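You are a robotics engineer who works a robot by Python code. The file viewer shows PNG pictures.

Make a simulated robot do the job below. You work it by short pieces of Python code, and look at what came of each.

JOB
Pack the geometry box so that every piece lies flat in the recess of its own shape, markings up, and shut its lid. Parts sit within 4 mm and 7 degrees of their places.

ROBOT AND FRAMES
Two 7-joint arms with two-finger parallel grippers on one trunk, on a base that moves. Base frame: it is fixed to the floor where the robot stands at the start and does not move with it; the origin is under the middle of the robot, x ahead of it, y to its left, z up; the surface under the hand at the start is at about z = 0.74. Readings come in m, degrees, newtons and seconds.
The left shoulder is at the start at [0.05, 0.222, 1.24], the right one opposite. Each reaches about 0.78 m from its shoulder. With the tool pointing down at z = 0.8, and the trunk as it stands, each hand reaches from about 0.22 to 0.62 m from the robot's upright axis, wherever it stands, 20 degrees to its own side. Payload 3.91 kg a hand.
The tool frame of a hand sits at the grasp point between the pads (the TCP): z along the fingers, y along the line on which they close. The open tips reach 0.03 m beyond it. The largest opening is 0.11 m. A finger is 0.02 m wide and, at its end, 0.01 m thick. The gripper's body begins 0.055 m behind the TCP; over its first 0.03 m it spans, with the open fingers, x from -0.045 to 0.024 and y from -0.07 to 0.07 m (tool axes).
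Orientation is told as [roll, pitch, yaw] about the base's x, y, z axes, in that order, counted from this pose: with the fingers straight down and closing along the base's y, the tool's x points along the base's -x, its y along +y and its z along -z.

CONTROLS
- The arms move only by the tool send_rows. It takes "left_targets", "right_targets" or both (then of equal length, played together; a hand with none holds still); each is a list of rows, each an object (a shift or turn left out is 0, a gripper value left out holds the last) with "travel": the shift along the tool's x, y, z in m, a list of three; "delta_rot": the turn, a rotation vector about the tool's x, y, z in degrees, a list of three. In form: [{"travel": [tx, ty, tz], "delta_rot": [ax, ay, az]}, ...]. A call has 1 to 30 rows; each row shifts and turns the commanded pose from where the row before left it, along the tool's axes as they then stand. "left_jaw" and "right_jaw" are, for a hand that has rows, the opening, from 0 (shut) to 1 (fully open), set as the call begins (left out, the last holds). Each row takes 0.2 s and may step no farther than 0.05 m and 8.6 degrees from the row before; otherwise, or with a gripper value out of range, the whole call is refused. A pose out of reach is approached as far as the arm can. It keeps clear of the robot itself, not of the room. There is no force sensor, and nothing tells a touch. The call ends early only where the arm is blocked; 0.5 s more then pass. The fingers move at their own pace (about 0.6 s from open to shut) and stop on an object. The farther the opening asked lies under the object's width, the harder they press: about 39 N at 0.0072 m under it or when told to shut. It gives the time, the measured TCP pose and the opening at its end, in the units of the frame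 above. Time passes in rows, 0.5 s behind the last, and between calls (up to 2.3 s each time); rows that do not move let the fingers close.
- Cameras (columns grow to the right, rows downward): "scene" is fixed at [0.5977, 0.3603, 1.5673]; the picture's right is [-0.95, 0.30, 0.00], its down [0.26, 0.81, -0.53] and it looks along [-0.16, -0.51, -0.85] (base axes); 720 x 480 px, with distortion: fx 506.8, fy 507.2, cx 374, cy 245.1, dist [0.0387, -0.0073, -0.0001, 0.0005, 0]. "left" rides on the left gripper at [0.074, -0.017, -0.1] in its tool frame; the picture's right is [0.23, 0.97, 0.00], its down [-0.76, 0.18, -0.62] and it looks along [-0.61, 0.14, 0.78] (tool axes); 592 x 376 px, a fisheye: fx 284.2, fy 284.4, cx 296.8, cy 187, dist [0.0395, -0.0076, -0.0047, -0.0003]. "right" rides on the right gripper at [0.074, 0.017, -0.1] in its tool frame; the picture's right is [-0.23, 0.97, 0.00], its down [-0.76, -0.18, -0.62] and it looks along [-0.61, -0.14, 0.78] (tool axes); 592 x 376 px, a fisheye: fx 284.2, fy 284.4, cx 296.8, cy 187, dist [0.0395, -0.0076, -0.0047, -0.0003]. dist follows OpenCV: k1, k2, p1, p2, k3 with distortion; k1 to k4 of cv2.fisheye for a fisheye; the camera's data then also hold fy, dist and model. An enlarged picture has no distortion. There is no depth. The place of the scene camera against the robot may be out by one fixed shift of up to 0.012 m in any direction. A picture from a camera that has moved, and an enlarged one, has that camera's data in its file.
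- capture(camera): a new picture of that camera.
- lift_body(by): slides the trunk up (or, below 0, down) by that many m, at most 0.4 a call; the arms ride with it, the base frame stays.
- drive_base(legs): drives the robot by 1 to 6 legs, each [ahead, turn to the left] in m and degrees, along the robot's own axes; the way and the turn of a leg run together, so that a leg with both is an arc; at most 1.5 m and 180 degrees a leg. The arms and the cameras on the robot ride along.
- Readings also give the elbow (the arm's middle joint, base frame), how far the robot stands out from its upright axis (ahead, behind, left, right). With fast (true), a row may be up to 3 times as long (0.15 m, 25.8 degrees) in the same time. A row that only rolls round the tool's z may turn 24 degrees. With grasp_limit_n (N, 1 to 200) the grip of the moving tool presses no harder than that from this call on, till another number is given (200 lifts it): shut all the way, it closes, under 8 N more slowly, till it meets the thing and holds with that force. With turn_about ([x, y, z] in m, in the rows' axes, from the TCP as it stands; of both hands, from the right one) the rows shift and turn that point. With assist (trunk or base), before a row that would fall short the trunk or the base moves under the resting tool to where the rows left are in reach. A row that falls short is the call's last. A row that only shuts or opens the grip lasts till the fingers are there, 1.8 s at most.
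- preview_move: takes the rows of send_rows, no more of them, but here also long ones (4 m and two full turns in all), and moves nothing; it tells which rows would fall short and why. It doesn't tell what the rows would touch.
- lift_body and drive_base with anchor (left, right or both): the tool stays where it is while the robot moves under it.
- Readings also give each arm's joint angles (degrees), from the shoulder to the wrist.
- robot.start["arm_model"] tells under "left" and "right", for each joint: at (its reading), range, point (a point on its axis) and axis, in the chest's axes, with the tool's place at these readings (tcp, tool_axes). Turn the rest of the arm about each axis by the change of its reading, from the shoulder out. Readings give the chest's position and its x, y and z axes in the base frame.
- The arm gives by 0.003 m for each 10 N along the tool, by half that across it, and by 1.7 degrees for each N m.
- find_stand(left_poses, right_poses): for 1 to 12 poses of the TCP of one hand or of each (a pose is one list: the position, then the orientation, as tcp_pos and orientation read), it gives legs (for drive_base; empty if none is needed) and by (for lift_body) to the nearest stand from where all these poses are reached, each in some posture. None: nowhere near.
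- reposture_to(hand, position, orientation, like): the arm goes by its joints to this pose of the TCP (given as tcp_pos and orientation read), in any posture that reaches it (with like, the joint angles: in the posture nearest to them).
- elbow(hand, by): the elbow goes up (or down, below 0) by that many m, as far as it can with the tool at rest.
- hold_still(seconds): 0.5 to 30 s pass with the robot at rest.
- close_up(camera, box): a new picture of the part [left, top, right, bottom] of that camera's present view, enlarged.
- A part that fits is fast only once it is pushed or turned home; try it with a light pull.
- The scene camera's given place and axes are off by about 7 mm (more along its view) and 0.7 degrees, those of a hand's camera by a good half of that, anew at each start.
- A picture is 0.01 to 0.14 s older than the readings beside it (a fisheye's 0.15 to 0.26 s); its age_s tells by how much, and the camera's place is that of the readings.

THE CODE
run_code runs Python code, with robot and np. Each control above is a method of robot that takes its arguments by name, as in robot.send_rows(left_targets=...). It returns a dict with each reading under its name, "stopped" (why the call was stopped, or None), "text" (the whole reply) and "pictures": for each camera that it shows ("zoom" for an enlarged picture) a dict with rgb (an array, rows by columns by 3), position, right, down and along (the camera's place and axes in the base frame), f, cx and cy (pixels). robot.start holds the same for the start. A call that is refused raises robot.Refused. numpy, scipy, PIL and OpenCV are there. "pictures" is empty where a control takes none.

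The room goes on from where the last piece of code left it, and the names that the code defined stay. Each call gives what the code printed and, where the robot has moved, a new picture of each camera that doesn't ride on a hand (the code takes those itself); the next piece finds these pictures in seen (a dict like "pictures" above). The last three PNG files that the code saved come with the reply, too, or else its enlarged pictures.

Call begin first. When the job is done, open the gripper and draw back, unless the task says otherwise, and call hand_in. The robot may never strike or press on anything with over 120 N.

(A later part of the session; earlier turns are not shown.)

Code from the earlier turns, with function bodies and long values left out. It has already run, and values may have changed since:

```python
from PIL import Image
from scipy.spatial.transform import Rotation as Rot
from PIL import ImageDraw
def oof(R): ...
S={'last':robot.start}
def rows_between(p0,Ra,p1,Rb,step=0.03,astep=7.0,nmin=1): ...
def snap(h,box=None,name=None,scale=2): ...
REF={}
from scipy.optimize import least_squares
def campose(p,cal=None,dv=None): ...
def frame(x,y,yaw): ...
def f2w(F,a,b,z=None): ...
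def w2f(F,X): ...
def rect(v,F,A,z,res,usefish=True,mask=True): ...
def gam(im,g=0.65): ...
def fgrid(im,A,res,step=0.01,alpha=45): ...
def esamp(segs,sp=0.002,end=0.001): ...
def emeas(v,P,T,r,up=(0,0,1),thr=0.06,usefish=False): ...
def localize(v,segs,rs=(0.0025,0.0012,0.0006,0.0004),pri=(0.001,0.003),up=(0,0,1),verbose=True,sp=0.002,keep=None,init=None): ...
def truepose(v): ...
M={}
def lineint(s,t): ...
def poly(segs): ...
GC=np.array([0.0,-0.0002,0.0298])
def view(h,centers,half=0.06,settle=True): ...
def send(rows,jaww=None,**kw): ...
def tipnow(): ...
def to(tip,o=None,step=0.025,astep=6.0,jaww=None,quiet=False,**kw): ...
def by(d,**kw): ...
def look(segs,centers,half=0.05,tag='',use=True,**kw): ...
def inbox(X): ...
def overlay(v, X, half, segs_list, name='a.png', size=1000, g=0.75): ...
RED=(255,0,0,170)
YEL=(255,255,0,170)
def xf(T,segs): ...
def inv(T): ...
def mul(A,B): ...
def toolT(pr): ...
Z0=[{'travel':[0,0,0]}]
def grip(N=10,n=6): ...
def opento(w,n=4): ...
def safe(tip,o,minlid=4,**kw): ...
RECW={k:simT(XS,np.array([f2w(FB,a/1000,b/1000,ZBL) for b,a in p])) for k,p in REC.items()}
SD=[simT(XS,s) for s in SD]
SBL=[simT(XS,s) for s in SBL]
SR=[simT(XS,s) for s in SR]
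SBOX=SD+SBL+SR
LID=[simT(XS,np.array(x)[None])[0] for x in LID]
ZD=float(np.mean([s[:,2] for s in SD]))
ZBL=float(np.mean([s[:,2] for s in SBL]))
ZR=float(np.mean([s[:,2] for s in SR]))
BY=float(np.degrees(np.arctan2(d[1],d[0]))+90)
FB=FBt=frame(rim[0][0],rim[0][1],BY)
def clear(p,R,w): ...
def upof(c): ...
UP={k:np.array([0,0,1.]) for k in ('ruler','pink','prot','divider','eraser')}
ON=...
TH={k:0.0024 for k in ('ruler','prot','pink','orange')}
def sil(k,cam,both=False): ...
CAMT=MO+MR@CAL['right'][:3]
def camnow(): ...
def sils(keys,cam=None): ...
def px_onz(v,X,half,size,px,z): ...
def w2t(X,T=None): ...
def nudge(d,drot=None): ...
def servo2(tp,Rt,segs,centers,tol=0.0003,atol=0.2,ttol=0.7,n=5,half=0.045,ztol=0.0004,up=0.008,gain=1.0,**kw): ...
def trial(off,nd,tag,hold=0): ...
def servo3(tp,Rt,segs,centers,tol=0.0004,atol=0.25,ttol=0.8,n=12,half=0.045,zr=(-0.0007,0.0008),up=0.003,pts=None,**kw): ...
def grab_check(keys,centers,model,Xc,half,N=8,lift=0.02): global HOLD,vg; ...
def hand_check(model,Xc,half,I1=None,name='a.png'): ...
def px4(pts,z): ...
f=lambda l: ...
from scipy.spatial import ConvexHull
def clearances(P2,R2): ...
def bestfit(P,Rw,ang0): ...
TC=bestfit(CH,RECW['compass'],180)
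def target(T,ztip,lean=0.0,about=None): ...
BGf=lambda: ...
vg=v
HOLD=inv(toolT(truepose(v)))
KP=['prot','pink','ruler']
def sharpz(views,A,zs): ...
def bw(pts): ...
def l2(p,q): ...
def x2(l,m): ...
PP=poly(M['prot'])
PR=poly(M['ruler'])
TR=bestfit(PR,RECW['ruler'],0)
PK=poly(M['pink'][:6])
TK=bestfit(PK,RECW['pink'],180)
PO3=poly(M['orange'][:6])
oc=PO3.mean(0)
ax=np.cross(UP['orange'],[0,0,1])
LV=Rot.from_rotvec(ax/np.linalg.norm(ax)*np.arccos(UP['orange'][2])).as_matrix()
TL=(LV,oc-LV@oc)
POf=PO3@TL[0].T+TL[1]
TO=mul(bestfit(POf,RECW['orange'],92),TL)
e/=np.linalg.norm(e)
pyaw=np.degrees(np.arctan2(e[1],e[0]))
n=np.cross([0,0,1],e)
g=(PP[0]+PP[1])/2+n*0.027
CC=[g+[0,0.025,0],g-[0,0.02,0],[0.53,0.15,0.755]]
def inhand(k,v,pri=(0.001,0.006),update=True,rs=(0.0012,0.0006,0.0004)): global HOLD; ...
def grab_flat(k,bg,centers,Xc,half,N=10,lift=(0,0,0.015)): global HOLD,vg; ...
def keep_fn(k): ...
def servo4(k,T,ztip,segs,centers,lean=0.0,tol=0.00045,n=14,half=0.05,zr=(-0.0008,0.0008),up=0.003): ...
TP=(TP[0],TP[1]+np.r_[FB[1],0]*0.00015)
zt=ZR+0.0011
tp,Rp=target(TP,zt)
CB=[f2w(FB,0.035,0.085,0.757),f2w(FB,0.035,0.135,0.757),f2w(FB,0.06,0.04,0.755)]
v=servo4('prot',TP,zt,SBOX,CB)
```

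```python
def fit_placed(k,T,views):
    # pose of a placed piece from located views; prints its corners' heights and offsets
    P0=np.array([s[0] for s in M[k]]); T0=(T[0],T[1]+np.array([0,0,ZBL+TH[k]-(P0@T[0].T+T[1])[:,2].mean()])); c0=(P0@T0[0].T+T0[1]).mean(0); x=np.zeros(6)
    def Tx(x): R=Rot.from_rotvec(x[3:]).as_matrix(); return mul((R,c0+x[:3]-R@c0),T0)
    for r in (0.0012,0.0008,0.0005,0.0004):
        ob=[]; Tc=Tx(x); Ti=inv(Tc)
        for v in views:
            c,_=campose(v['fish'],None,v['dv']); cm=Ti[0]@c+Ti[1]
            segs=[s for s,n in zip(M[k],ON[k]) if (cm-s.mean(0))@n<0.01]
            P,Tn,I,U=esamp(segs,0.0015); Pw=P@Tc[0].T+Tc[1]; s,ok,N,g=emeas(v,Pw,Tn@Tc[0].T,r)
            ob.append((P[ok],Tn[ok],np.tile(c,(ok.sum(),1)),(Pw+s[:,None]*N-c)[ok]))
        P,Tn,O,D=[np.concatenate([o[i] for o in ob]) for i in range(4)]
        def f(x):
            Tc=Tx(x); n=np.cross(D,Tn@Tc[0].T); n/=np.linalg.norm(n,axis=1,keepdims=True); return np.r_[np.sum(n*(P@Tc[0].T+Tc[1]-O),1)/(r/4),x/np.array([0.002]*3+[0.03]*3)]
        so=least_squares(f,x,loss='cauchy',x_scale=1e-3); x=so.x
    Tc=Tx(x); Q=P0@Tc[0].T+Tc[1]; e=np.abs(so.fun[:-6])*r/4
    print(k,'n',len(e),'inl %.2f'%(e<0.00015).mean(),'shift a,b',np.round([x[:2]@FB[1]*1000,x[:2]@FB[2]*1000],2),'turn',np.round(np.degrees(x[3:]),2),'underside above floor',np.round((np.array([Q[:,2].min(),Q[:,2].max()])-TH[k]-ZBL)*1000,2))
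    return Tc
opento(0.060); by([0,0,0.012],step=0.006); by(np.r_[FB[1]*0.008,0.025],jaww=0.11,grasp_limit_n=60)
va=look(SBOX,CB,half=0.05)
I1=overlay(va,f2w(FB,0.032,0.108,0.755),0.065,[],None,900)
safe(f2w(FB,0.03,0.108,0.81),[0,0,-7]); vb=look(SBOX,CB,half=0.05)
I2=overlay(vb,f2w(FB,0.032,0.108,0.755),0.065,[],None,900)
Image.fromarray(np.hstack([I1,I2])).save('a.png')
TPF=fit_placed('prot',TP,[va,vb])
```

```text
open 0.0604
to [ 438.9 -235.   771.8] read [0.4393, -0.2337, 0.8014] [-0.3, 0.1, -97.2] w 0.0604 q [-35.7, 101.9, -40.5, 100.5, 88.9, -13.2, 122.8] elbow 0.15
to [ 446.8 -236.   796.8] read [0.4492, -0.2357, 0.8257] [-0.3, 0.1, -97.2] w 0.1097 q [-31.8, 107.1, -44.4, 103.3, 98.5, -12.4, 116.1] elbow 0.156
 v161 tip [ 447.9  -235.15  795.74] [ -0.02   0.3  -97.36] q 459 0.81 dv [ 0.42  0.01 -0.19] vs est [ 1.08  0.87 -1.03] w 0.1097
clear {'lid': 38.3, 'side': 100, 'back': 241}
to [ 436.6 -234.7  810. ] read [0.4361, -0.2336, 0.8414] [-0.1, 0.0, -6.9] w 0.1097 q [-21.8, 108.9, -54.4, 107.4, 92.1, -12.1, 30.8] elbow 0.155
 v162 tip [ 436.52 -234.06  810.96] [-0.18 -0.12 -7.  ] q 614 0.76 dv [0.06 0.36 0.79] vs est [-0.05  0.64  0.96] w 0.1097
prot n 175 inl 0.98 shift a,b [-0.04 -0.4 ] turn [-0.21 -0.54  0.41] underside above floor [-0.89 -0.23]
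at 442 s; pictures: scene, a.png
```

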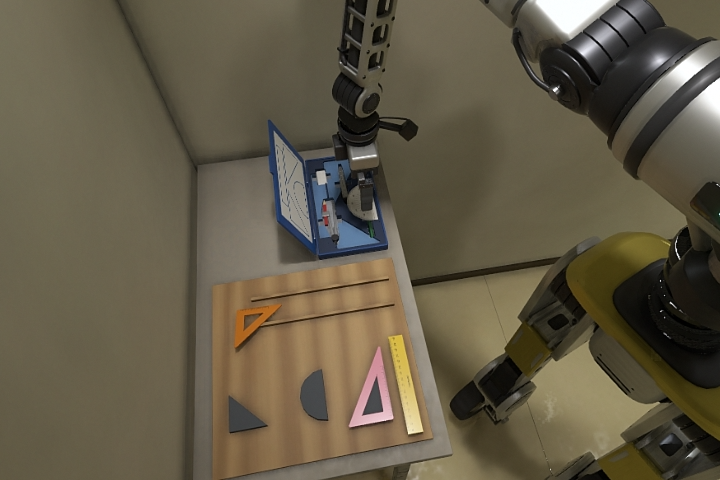

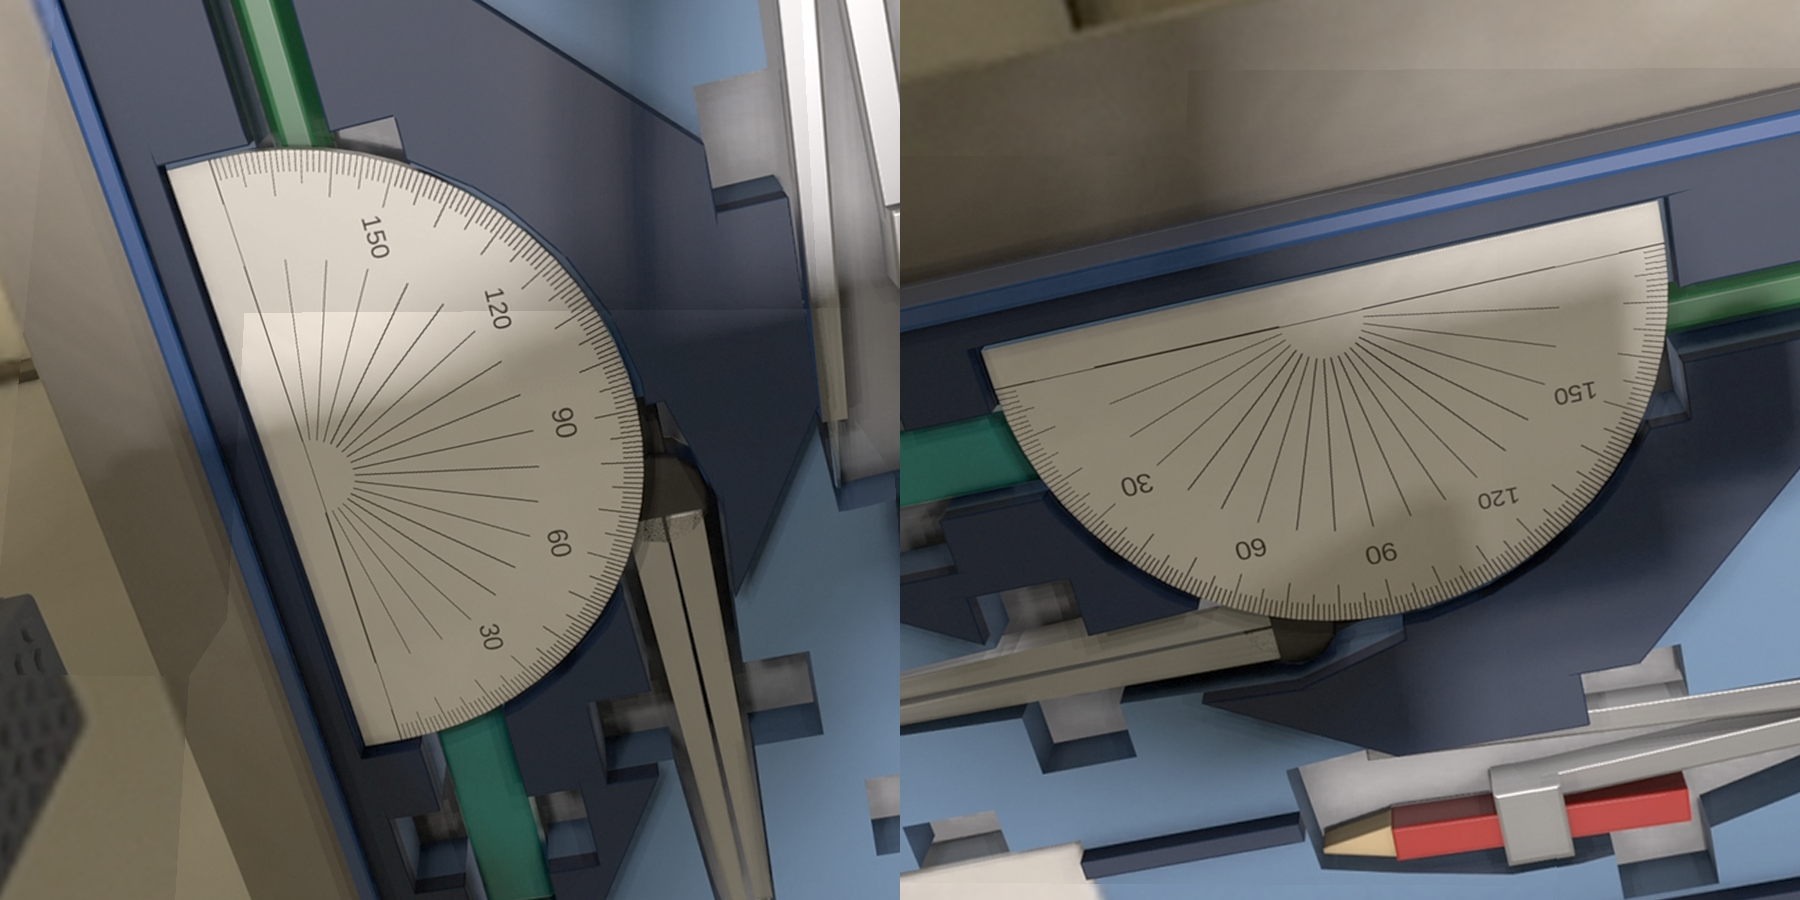

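```python
def hidden_by(T,k,margin=0.0005):
    P0=np.array([s[0] for s in M[k]])@T[0].T+T[1]; H=ConvexHull(P0[:,:2]).equations
    return lambda P:(P[:,:2]@H[:,:2].T+H[:,2]).max(1)<margin
def prune(segs,hid):
    out=[]
    for s in segs:
        n=max(1,int(np.linalg.norm(s[1]-s[0])/0.001)); u=np.linspace(0,1,n+1); P=s[0]+u[:,None]*(s[1]-s[0]); ok=~hid(P); i=0
        while i<=n:
            if ok[i]:
                j=i
                while j<n and ok[j+1]: j+=1
                if j-i>=3 or (i==0 and j==n): out.append(np.array([P[i],P[j]]))
                i=j
            i+=1
    return out
SBL2=prune(SBL,hidden_by(TPF,'prot',0.002)); SD2=prune(SD,hidden_by(TPF,'prot',0.003)); SB2=SD2+SBL2+SR
g=PR.mean(0); e=PR[0]-PR[1]; ryaw=np.degrees(np.arctan2(e[1],e[0])); print(g,ryaw)
safe([0.47,-0.10,0.82],[0,0,20],jaww=0.030,grasp_limit_n=60); safe([0.50,0.03,0.82],[0,0,60]); safe([g[0],g[1],0.785],[0,0,ryaw])
KP=['pink','ruler']; CC=[g+[-0.006,-0.05,0],g+[0.002,0.015,0],[0.53,0.13,0.755]]
v=look(sils(KP),CC,half=0.045)
to([g[0],g[1],0.763],[0,0,ryaw],step=0.008); v=look(sils(KP),CC,half=0.045)
to([g[0],g[1],0.7526],[0,0,ryaw],step=0.004); send(Z0*3); v=look(sils(KP),CC,half=0.045)
overlay(v,g+[0,-0.02,0],0.075,[(M['ruler']+M['pink'],RED)])
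```

```text
[0.4768 0.1355 0.7558] 82.40746373729608
clear {'lid': 67.9, 'side': 103, 'back': 243}
to [ 470. -100.  820.] read [0.4683, -0.1005, 0.8488] [-0.1, 0.2, 19.7] w 0.03 q [-22.7, 97.2, -30.8, 122.2, 60.8, -42.6, 39.9] elbow 0.138
clear {'lid': 69.2, 'side': 249, 'back': 225}
to [500.  30. 820.] read [0.4994, 0.0296, 0.8503] [0.1, 0.0, 60.1] w 0.03 q [3.0, 60.6, -34.7, 123.3, 48.8, -83.8, 0.6] elbow 0.179
clear {'lid': 138.3, 'side': 352, 'back': 225}
to [476.8 135.5 785. ] read [0.4757, 0.1357, 0.8155] [0.3, 0.2, 82.2] w 0.03 q [13.7, 41.0, -51.7, 117.4, 35.8, -91.4, -11.4] elbow 0.26
 v163 tip [475.76 134.66 784.44] [ 0.05  0.17 82.12] q 280 0.90 dv [-0.23 -0.57 -0.88] vs est [-1.04 -0.86 -0.56] w 0.03
to [476.8 135.5 763. ] read [0.4762, 0.1376, 0.7931] [0.3, 0.0, 82.6] w 0.03 q [13.0, 39.9, -52.9, 113.4, 34.1, -88.0, -12.9] elbow 0.264
 v164 tip [476.61 135.86 762.78] [-0.    0.23 82.58] q 267 0.90 dv [-0.66 -0.97 -0.78] vs est [-0.19  0.34 -0.22] w 0.03
to [476.8 135.5 752.6] read [0.4773, 0.1359, 0.7812] [0.2, -0.5, 82.5] w 0.03 q [12.3, 39.9, -53.1, 111.9, 33.6, -85.8, -13.5] elbow 0.262
 v165 tip [476.95 135.52 753.37] [-0.04 -0.27 82.55] q 233 0.96 dv [ 0.29 -0.89  0.56] vs est [ 0.15 -0.    0.77] w 0.03
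at 451 s; pictures: scene, a.png
```

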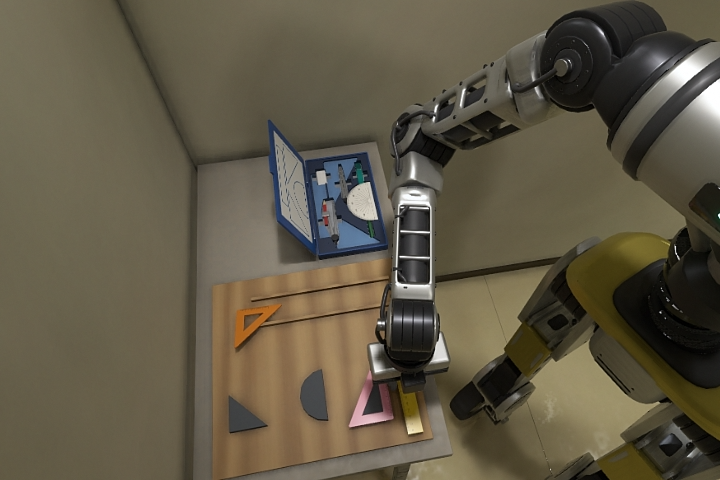

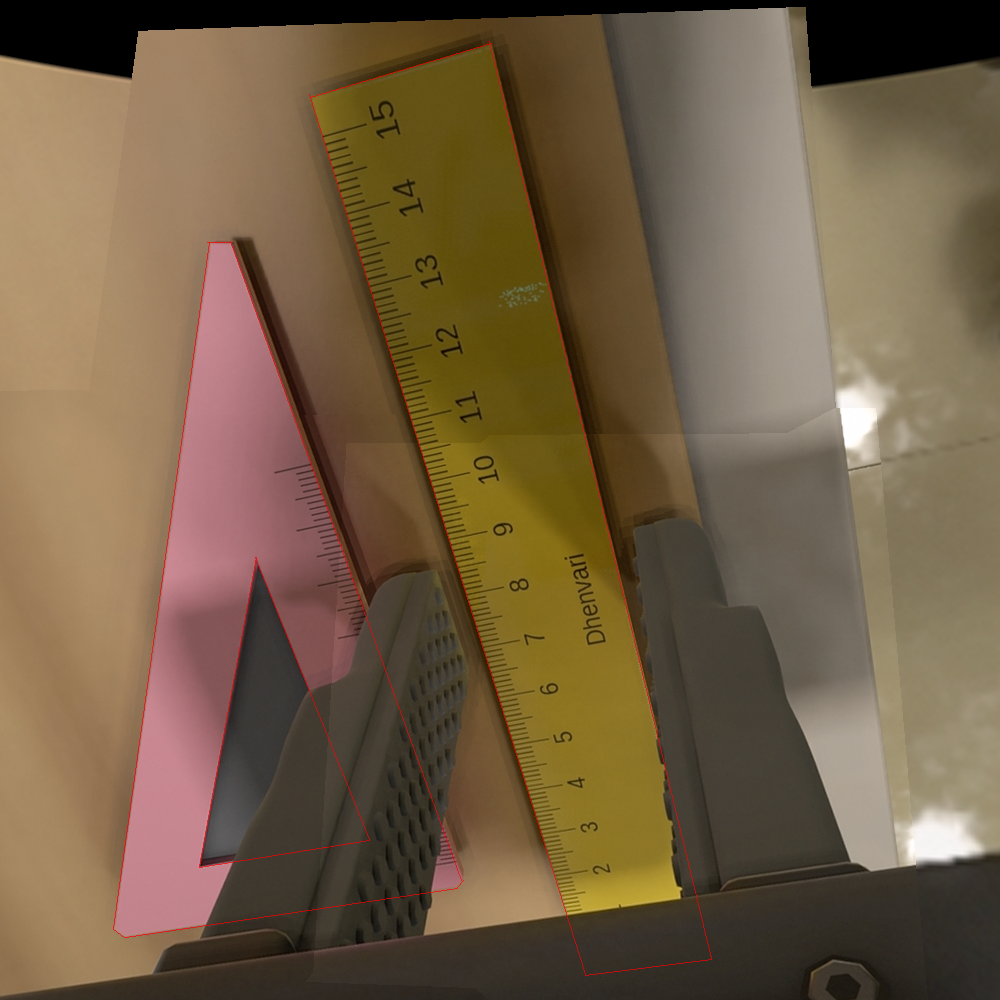

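```python
for i in range(5):
    to([g[0],g[1],0.7527],[0,0,ryaw],step=0.004,quiet=True); send(Z0*3); v=look(sils(KP),CC,half=0.045)
    if 0.7520<tipnow()[0][2]<0.7531: break
v=grab_flat('ruler',None,CC[:2],g+[0,-0.02,0],0.075)
print('top in tool',w2t(g)*1000)
```

```text
v166 tip [476.75 135.16 752.21] [ 0.06  0.06 82.24] q 230 0.96 dv [-0.71 -0.96 -0.09] vs est [-0.04 -0.37 -0.49] w 0.03
grip 0.0235
in hand: q 124 1.00 shift mean [-0.02  0.1  -0.31] max [0.02 0.1  0.35] turn [0.   0.03 0.  ] normal [ 0.001  0.001 -1.   ]
to [476.8 135.2 767.2] read [0.4779, 0.1351, 0.7961] [0.2, -0.1, 82.2] w 0.0235 q [12.9, 40.5, -52.4, 114.4, 34.6, -88.3, -12.5] elbow 0.264
in hand: q 124 1.00 shift mean [-0.02 -0.    0.02] max [0.03 0.03 0.24] turn [0.01 0.16 0.02] normal [-0.002  0.001 -1.   ]
w 0.0235
top in tool [-0.4031 -0.0934 25.9206]
at 457 s; pictures: scene, a.png
```

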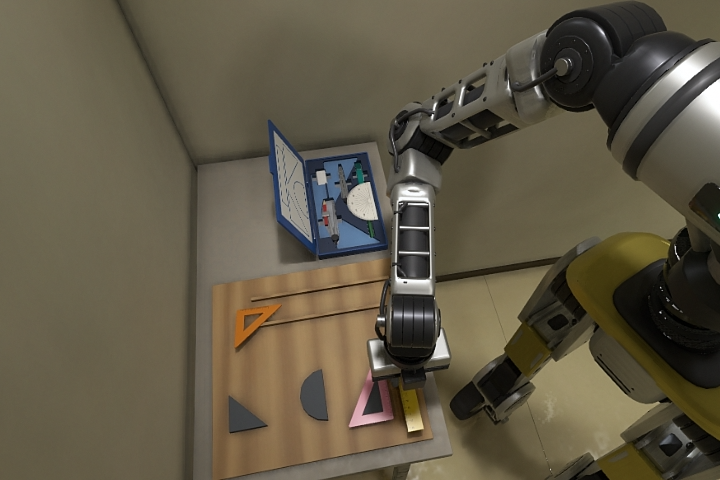

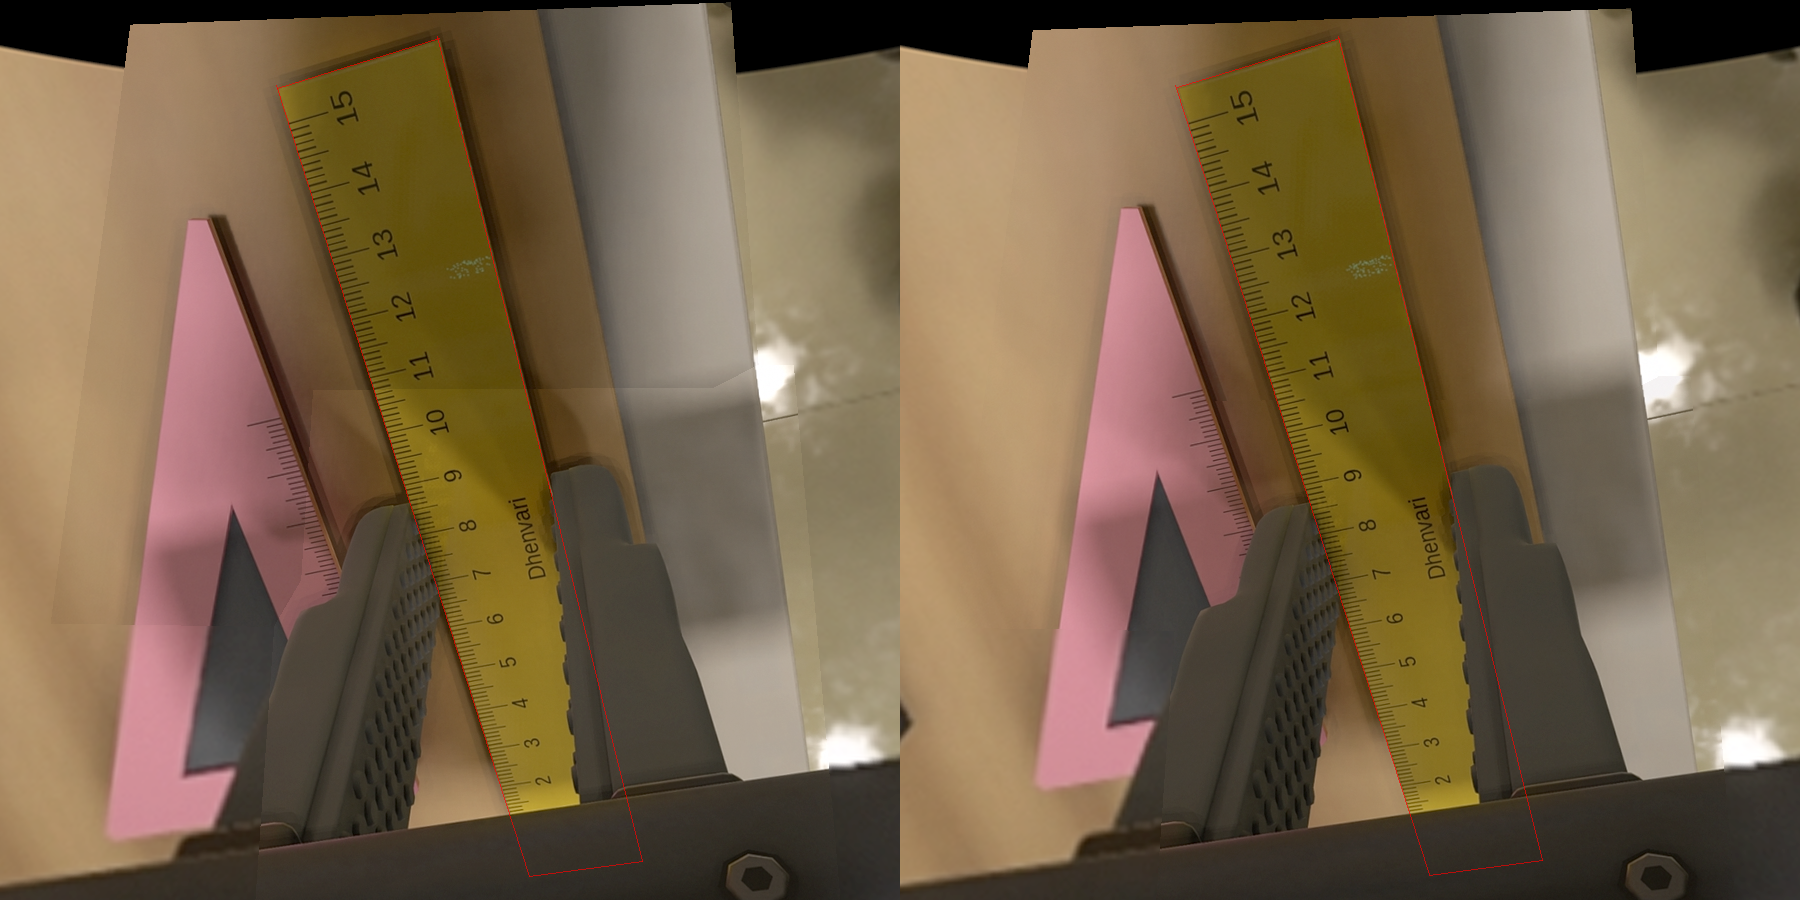

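```python
def target(T,ztip,lean=0.0):
    Tt=mul(T,inv(HOLD)); R=Tt[0]; tip=Tt[1]+R@GC
    if lean:
        L=Rot.from_rotvec(np.r_[FB[2],0]*np.radians(lean)).as_matrix(); ab=tip+[0,0,0.0027]; R=L@R; tip=ab+L@(tip-ab)
    tip[2]=ztip; return tip,R
zt=0.7584; tp,Rp=target(TR,zt,5.0); print(inbox(tp),oof(Rp),clear(tp-Rp@GC,Rp,0.0235))
safe([0.49,0.03,0.81],[0,0,82]); safe([0.48,-0.11,0.81],[0,0,82]); safe(f2w(FB,0.08,0.116,0.805),Rp); safe(tp+[0,0,0.025],Rp)
safe(tp+[0,0,0.010],Rp,step=0.008)
CB=[f2w(FB,0.105,0.17,0.758),f2w(FB,0.105,0.10,0.758),f2w(FB,0.05,0.16,0.755),f2w(FB,0.06,0.07,0.755)]
v=look(SB2,CB,half=0.045,keep=keep_fn('ruler'))
v=servo4('ruler',TR,zt,SB2,CB,lean=5.0,tol=0.00055,half=0.045); print(v['good'])
overlay(v,tp+np.r_[FB[2]*0.02,0],0.075,[(SB2,YEL),(xf(v['Tm'],M['ruler']),RED)])
```

```text
[116.2 110.1 758.4] [-4.934  -0.1399 82.1925] {'lid': 2.2, 'side': 66, 'back': 193}
clear {'lid': 148.5, 'side': 344, 'back': 247}
to [490.  30. 810.] read [0.4903, 0.0302, 0.8396] [0.2, -0.2, 82.3] w 0.0235 q [6.3, 63.4, -42.2, 123.1, 48.5, -78.9, -18.5] elbow 0.175
clear {'lid': 64.7, 'side': 204, 'back': 239}
to [ 480. -110.  810.] read [0.4789, -0.1117, 0.8401] [0.2, -0.2, 82.2] w 0.0235 q [-8.8, 94.1, -42.7, 118.4, 64.0, -43.7, -29.2] elbow 0.135
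clear {'lid': 46.9, 'side': 67, 'back': 223}
to [ 485.  -249.3  805. ] read [0.4831, -0.2509, 0.8344] [-4.9, 0.0, 82.2] w 0.0235 q [-12.3, 103.6, -55.6, 99.9, 95.9, -16.9, -66.1] elbow 0.144
clear {'lid': 11.1, 'side': 66, 'back': 193}
to [ 514.8 -253.5  783.4] read [0.5117, -0.2553, 0.812] [-4.7, -0.1, 82.2] w 0.0235 q [-10.6, 95.3, -49.7, 91.3, 95.1, -25.4, -70.0] elbow 0.135
clear {'lid': 5.7, 'side': 66, 'back': 193}
to [ 514.8 -253.5  768.4] read [0.5114, -0.2522, 0.7964] [-4.8, -0.1, 82.2] w 0.0235 q [-10.5, 92.2, -49.0, 89.0, 92.7, -26.0, -69.6] elbow 0.133
 v169 tip [ 515.18 -254.24  767.36] [-4.64 -0.24 82.17] q 243 0.80 dv [ 1.3  0.7 -0.8] vs est [ 0.33 -0.77 -1.04] w 0.0235
 v170 tip [ 514.44 -252.87  758.22] [-4.52 -0.15 82.19] q 277 0.84 dv [1.07 0.37 1.67] vs est [-0.41  0.6  -0.18] w 0.0235
in hand: q 124 0.98 shift mean [-0.02  0.   -0.17] max [0.02 0.01 0.2 ] turn [ 0.02 -0.02  0.01] normal [-0.002  0.001 -1.   ]
    err a,b [-0.57 -0.56] worst 0.84 tip z err -0.18 yaw err -0.01 bottom [758.9 760.9]
 v171 tip [ 515.37 -254.    758.9 ] [-4.01 -0.21 82.23] q 270 0.73 dv [ 1.09  0.56 -0.94] vs est [ 0.53 -0.51  0.5 ] w 0.0235
in hand: q 124 0.97 shift mean [-0.01 -0.    0.01] max [0.01 0.02 0.03] turn [0.01 0.01 0.01] normal [-0.002  0.002 -1.   ]
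    err a,b [0.55 0.44] worst 0.75 tip z err 0.50 yaw err 0.02 bottom [759.6 761.5]
 v172 tip [ 515.42 -252.98  758.11] [-5.27 -0.59 82.21] q 285 0.79 dv [0.7  0.41 0.96] vs est [ 0.58  0.52 -0.29] w 0.0235
in hand: q 124 0.97 shift mean [-0.01  0.03 -0.06] max [0.01 0.08 0.15] turn [ 0.01 -0.06 -0.04] normal [-0.001  0.002 -1.   ]
    err a,b [ 0.33 -0.56] worst 0.72 tip z err -0.29 yaw err 0.02 bottom [758.  761.7]
 v173 tip [ 515.12 -254.13  757.94] [-5.18 -0.62 82.21] q 289 0.75 dv [ 0.23 -0.62  0.09] vs est [ 0.26 -0.62 -0.46] w 0.0235
in hand: q 124 0.97 shift mean [ 0.02 -0.    0.  ] max [0.02 0.01 0.03] turn [ 0.01 -0.02 -0.  ] normal [-0.001  0.002 -1.   ]
    err a,b [0.2  0.64] worst 0.71 tip z err -0.46 yaw err 0.02 bottom [757.8 761.5]
 v174 tip [ 515.44 -253.54  758.17] [-5.2  -0.57 82.2 ] q 280 0.84 dv [ 0.07  0.9  -0.65] vs est [ 0.57 -0.05 -0.23] w 0.0235
in hand: q 124 0.97 shift mean [-0.01 -0.03  0.04] max [0.02 0.06 0.07] turn [0.01 0.02 0.02] normal [-0.001  0.002 -1.   ]
    err a,b [ 0.46 -0.01] worst 0.52 tip z err -0.23 yaw err -0.01 bottom [758.1 761.6]
True
at 475 s; pictures: scene, a.png
```

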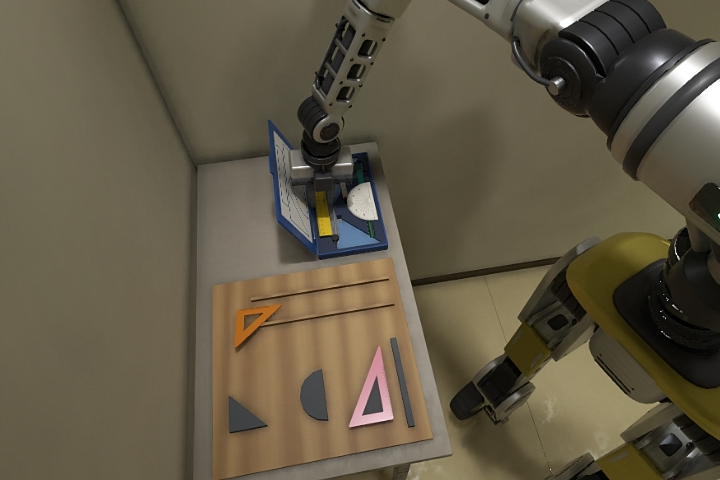

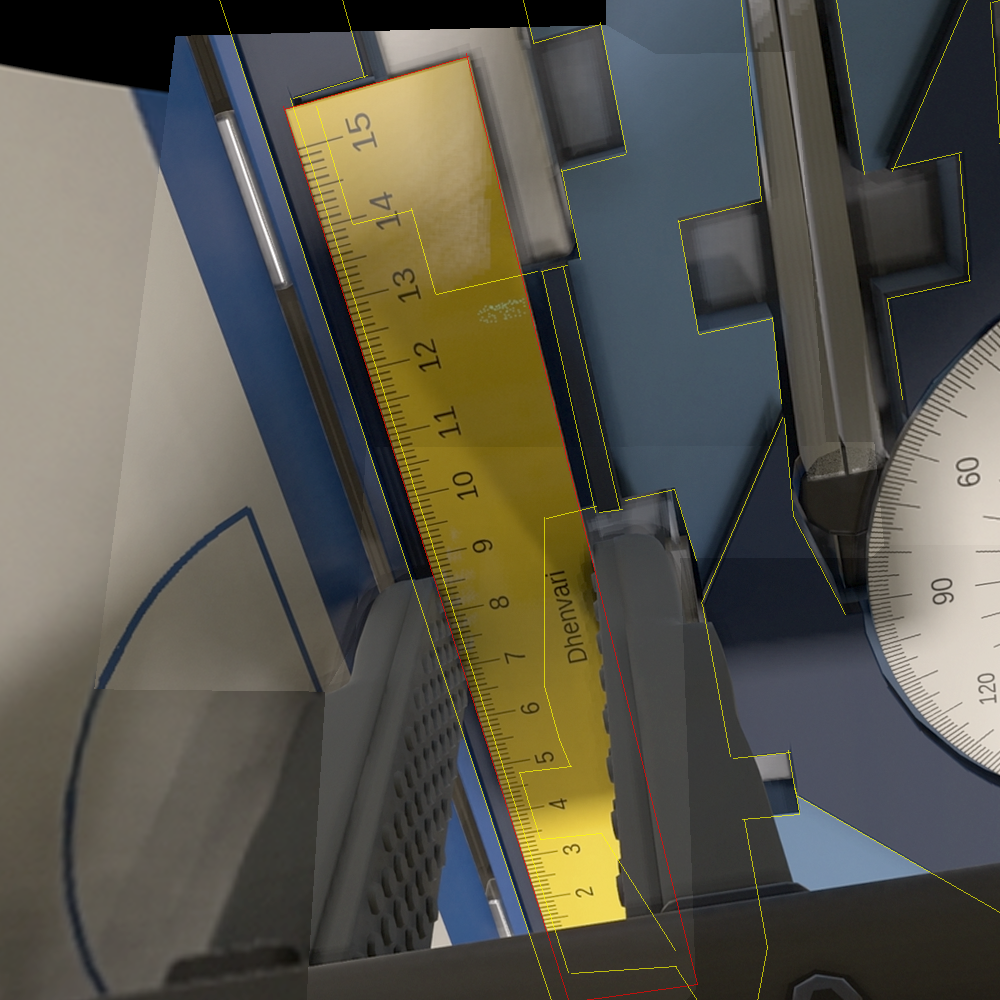

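```python
TR2=(TR[0],TR[1]-np.r_[FB[1],0]*0.0002)
v=servo4('ruler',TR2,zt,SB2,CB,lean=5.0,tol=0.00045,half=0.045,n=12); print(v['good'])
if v['good']:
    opento(0.0272); by(np.r_[-FB[1]*0.001,0.012],step=0.006); by(np.r_[-FB[1]*0.03,0.025],jaww=0.07,grasp_limit_n=60)
    CB=[f2w(FB,0.105,0.165,0.756),f2w(FB,0.105,0.07,0.756),f2w(FB,0.05,0.16,0.755),f2w(FB,0.06,0.06,0.755)]
    SB3=prune(SD2+SBL2,hidden_by(TR,'ruler',0.003))+SR
    va=look(SB3,CB,half=0.055)
    safe(f2w(FB,0.05,0.116,0.815),[0,0,-7],jaww=0.11); vb=look(SB3,CB,half=0.055)
    overlay(vb,f2w(FB,0.10,0.116,0.755),0.09,[],size=1300)
    TRF=fit_placed('ruler',TR,[va,vb])
```

```text
v175 tip [ 514.37 -253.21  758.04] [-5.14 -0.57 82.19] q 285 0.83 dv [0.48 0.4  0.4 ] vs est [-0.27  0.26 -0.36] w 0.0235
in hand: q 124 0.97 shift mean [-0.    0.01  0.02] max [0.   0.02 0.04] turn [ 0.01  0.01 -0.  ] normal [-0.001  0.002 -1.   ]
    err a,b [-0.45 -0.19] worst 0.54 tip z err -0.36 yaw err -0.02 bottom [757.9 761.5]
 v176 tip [ 514.48 -252.52  758.3 ] [-5.16 -0.55 82.19] q 277 0.86 dv [ 0.66  0.12 -0.01] vs est [-0.17  0.96 -0.1 ] w 0.0235
in hand: q 124 0.97 shift mean [-0.04 -0.02  0.03] max [0.05 0.04 0.07] turn [0.01 0.03 0.02] normal [-0.002  0.003 -1.   ]
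    err a,b [-0.42 -0.93] worst 1.05 tip z err -0.10 yaw err -0.04 bottom [758.2 761.6]
 v177 tip [ 515.04 -253.29  758.25] [-5.28 -0.58 82.22] q 282 0.77 dv [ 1.27 -0.31  0.78] vs est [ 0.41  0.22 -0.15] w 0.0235
in hand: q 124 0.96 shift mean [ 0.04 -0.    0.  ] max [0.04 0.01 0.01] turn [ 0.01 -0.    0.  ] normal [-0.002  0.003 -1.   ]
    err a,b [ 0.24 -0.2 ] worst 0.37 tip z err -0.15 yaw err -0.01 bottom [758.1 761.7]
True
open 0.027
to [ 513.8 -253.3  770.3] read [0.509, -0.2535, 0.8007] [-5.4, -0.5, 82.3] w 0.0274 q [-11.1, 93.4, -49.9, 90.1, 93.6, -24.0, -69.6] elbow 0.134
to [ 484.1 -249.3  795.3] read [0.4797, -0.2494, 0.8261] [-5.2, -0.4, 82.3] w 0.0699 q [-13.5, 102.0, -55.1, 99.0, 93.9, -15.9, -64.7] elbow 0.139
 v178 tip [ 483.13 -249.93  796.04] [-5.29 -0.38 82.33] q 132 0.75 dv [-1.14 -0.18  0.23] vs est [-0.92 -0.63  0.7 ] w 0.0699
clear {'lid': 6.6, 'side': 65, 'back': 210}
to [ 455.3 -245.3  815. ] read [0.4566, -0.2437, 0.8438] [-0.2, -0.1, -7.4] w 0.1098 q [-17.4, 107.6, -54.2, 103.6, 102.0, -17.2, 20.3] elbow 0.15
 v179 tip [ 455.82 -244.71  814.58] [-0.22 -0.43 -7.03] q 322 0.83 dv [-1.76 -0.84  1.18] vs est [ 0.5   0.58 -0.42] w 0.1098
ruler n 80 inl 0.79 shift a,b [-1.05  0.11] turn [-0.26 -0.98  0.37] underside above floor [0.04 0.83]
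at 490 s; pictures: scene, a.png
```

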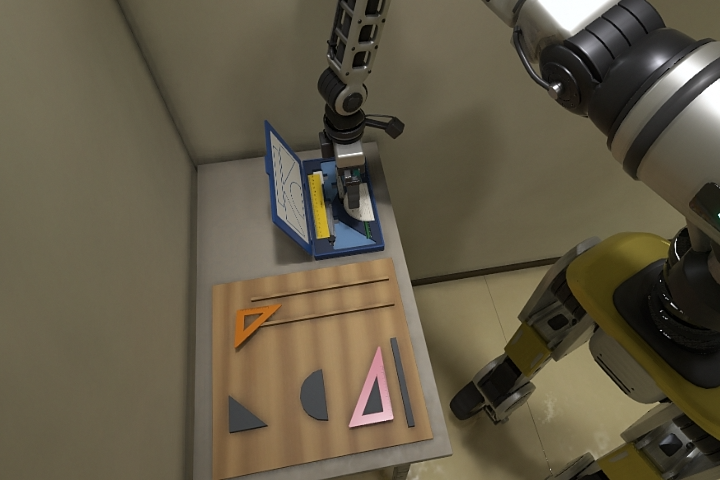

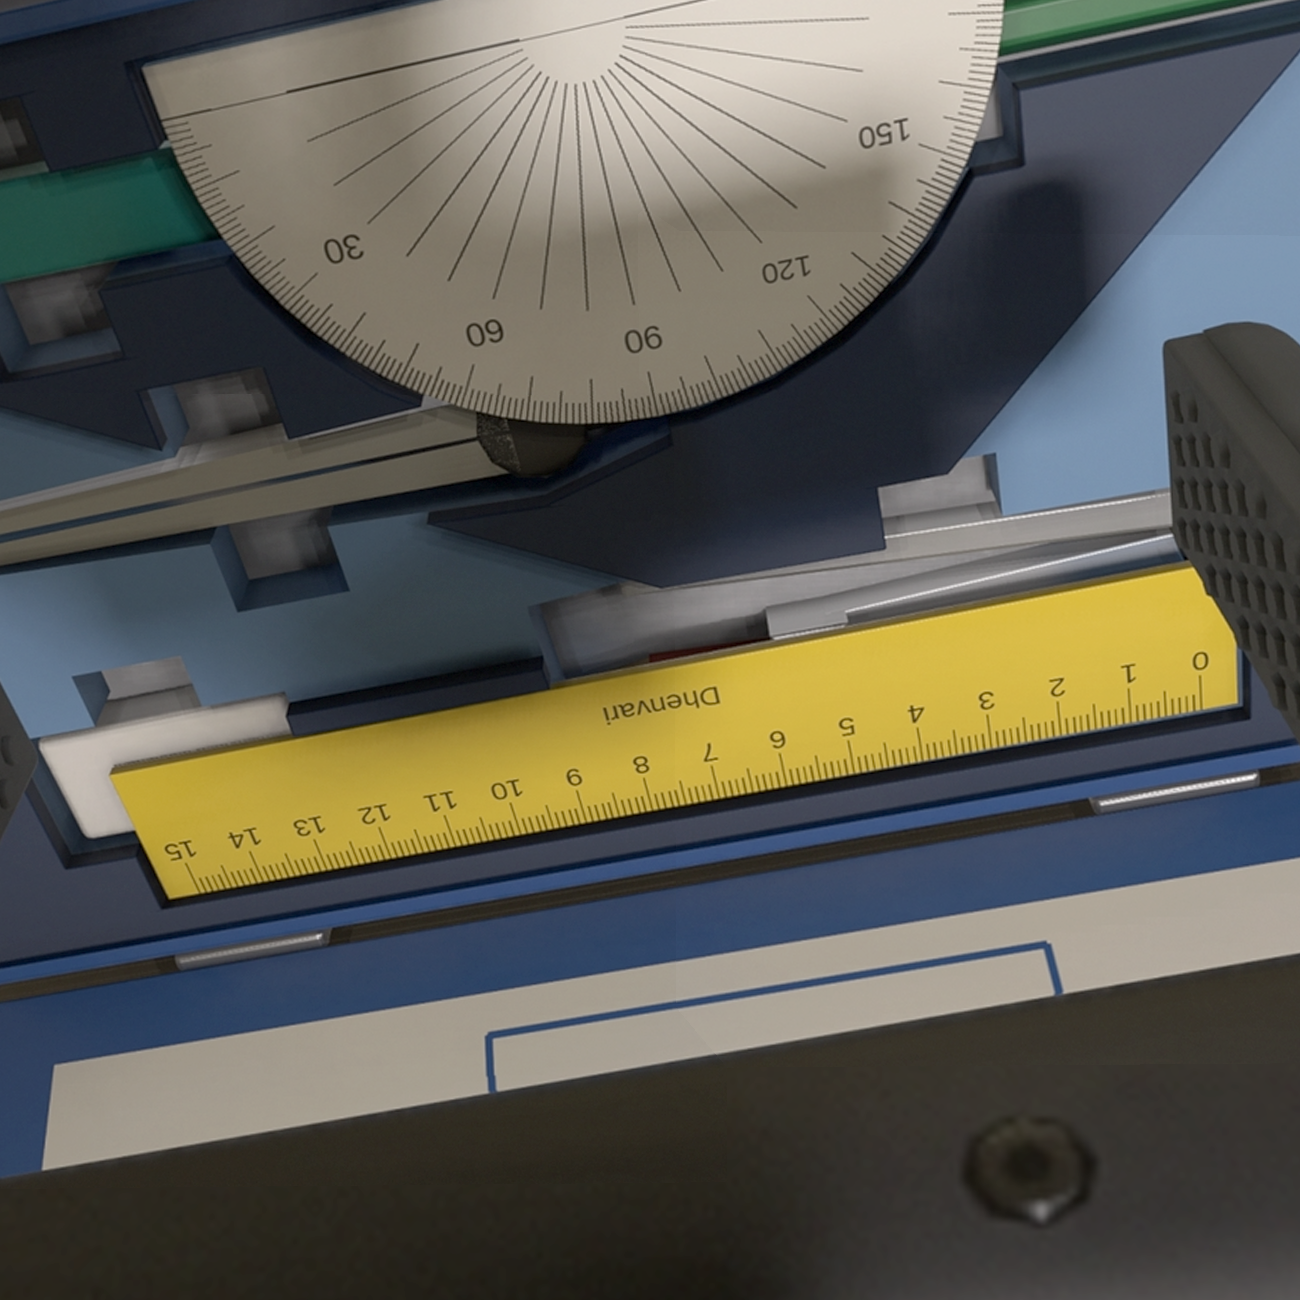

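```python
A=(-0.015,0.15,-0.015,0.25); res2=0.0002
vb['dv']=np.zeros(6)
I=fgrid(gam(rect(vb,FB,A,ZD,res2)[0],0.6),A,res2,alpha=15); d=ImageDraw.Draw(I,'RGBA')
for s in SD:
    ab=w2f(FB,s); d.line([((ab[i,1]-A[2])/res2,(A[1]-ab[i,0])/res2) for i in (0,1)],fill=YEL)
I.save('a.png')
p=snap('scene',[295,145,400,265]); Image.fromarray(np.hstack([REF['box']['rgb'],p['rgb']])).save('b.png')
```

```text
at 490 s; pictures: a.png, b.png
```

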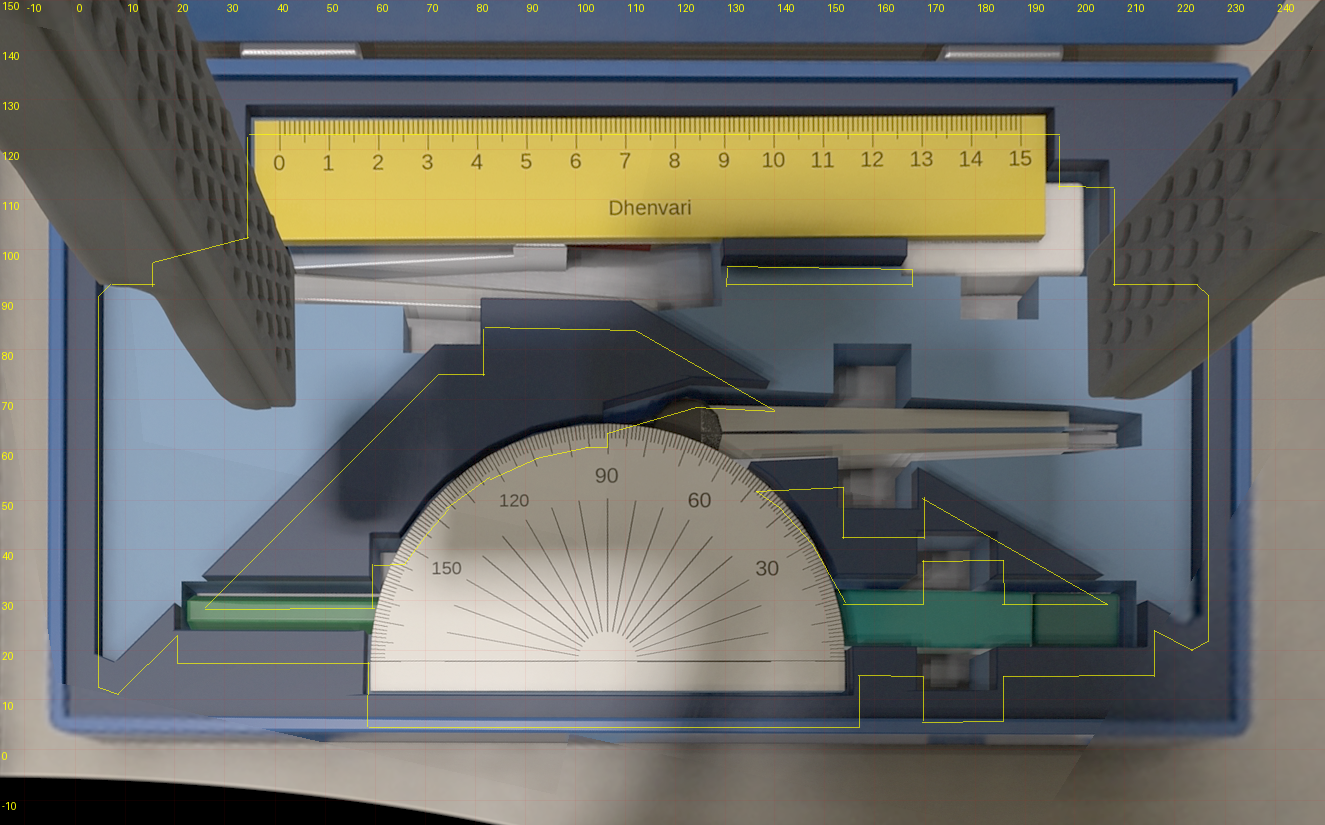

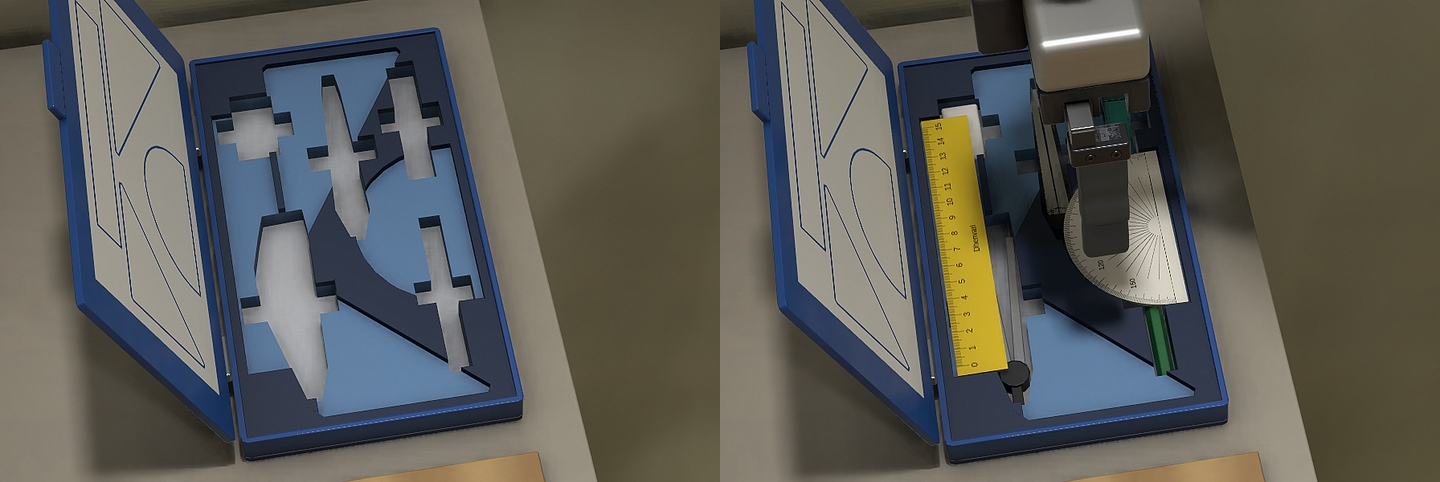

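```python
def shift_box(T):
    global SD,SBL,SR,SBOX,SD2,SBL2,SB2,SB3,FB,FBt,BY,TP,TR,TK,TO,TC,TPF,LID
    SD,SBL,SR,SD2,SBL2,SB3=[xf(T,s) for s in (SD,SBL,SR,SD2,SBL2,SB3)]; SBOX=SD+SBL+SR; SB2=SD2+SBL2+SR
    o=T[0]@np.r_[FB[0],ZD]+T[1]; BY+=np.degrees(Rot.from_matrix(T[0]).as_rotvec()[2]); FB=FBt=frame(o[0],o[1],BY)
    TP,TR,TK,TO,TC,TPF=[mul(T,t) for t in (TP,TR,TK,TO,TC,TPF)]; LID=[T[0]@x+T[1] for x in LID]
    for k in RECW: RECW[k]=RECW[k]@T[0].T+T[1]
shift_box((np.eye(3),np.r_[FB[1]*0.0063-FB[2]*0.0007,0]))
for v in (va,vb): localize(v,SB3)
vc=None
safe(f2w(FB,0.05,0.116,0.81),[0,0,-60],jaww=0.0); safe(f2w(FB,0.06,0.09,0.80),[0,0,-97]); vc=look(SB3,CB,half=0.055,use=False)
for v in (va,vb,vc): print(v['id'],v['q'],np.round(v['dv'][:3]*1000,2),np.round(np.degrees(v['dv'][3:]),2))
TRF=fit_placed('ruler',TR,[va,vb,vc]); TPF=fit_placed('prot',TP,[va,vb,vc])
overlay(vc,f2w(FB,0.09,0.10,0.755),0.075,[(SB3,YEL)],size=1200)
```

```text
loc 178 n 397 of 823 inl 0.86 dp [-1.13  0.03 -0.82] dr [0.13 0.01 0.28] sd [0.07 0.06 0.03]
loc 179 n 620 of 823 inl 0.90 dp [-0.18 -0.29  0.49] dr [ 0.02 -0.11  0.22] sd [0.03 0.06 0.03]
clear {'lid': 42.3, 'side': 92, 'back': 224}
to [ 461.7 -245.4  810. ] read [0.4622, -0.2455, 0.8397] [0.0, 0.5, -60.4] w 0.0 q [-28.3, 108.0, -45.9, 100.8, 112.9, -15.4, 64.5] elbow 0.157
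clear {'lid': 53.1, 'side': 95, 'back': 222}
to [ 475. -221.  800.] read [0.476, -0.2211, 0.8302] [-0.4, 0.4, -97.3] w 0.0 q [-48.3, 113.4, -30.3, 101.9, 114.9, -9.6, 107.3] elbow 0.184
 v180 tip [ 475.24 -222.56  799.99] [ -0.32   0.44 -96.85] q 271 0.88 dv [-0.    0.13  0.66] vs est [ 0.21 -1.56 -0.01] w 0.0
178 (397, 0.8564231738035264) [-1.13  0.03 -0.82] [0.13 0.01 0.28]
179 (620, 0.9048387096774193) [-0.18 -0.29  0.49] [ 0.02 -0.11  0.22]
180 (271, 0.8819188191881919) [-0.    0.13  0.66] [ 0.08 -0.01  0.19]
ruler n 334 inl 0.84 shift a,b [ 0.88 -0.  ] turn [ 0.03  3.76 -0.14] underside above floor [-2.56  0.33]
prot n 194 inl 0.81 shift a,b [-0.39 -0.  ] turn [-0.28 -2.86 -0.16] underside above floor [-1.37  1.44]
at 494 s; pictures: scene, a.png
```

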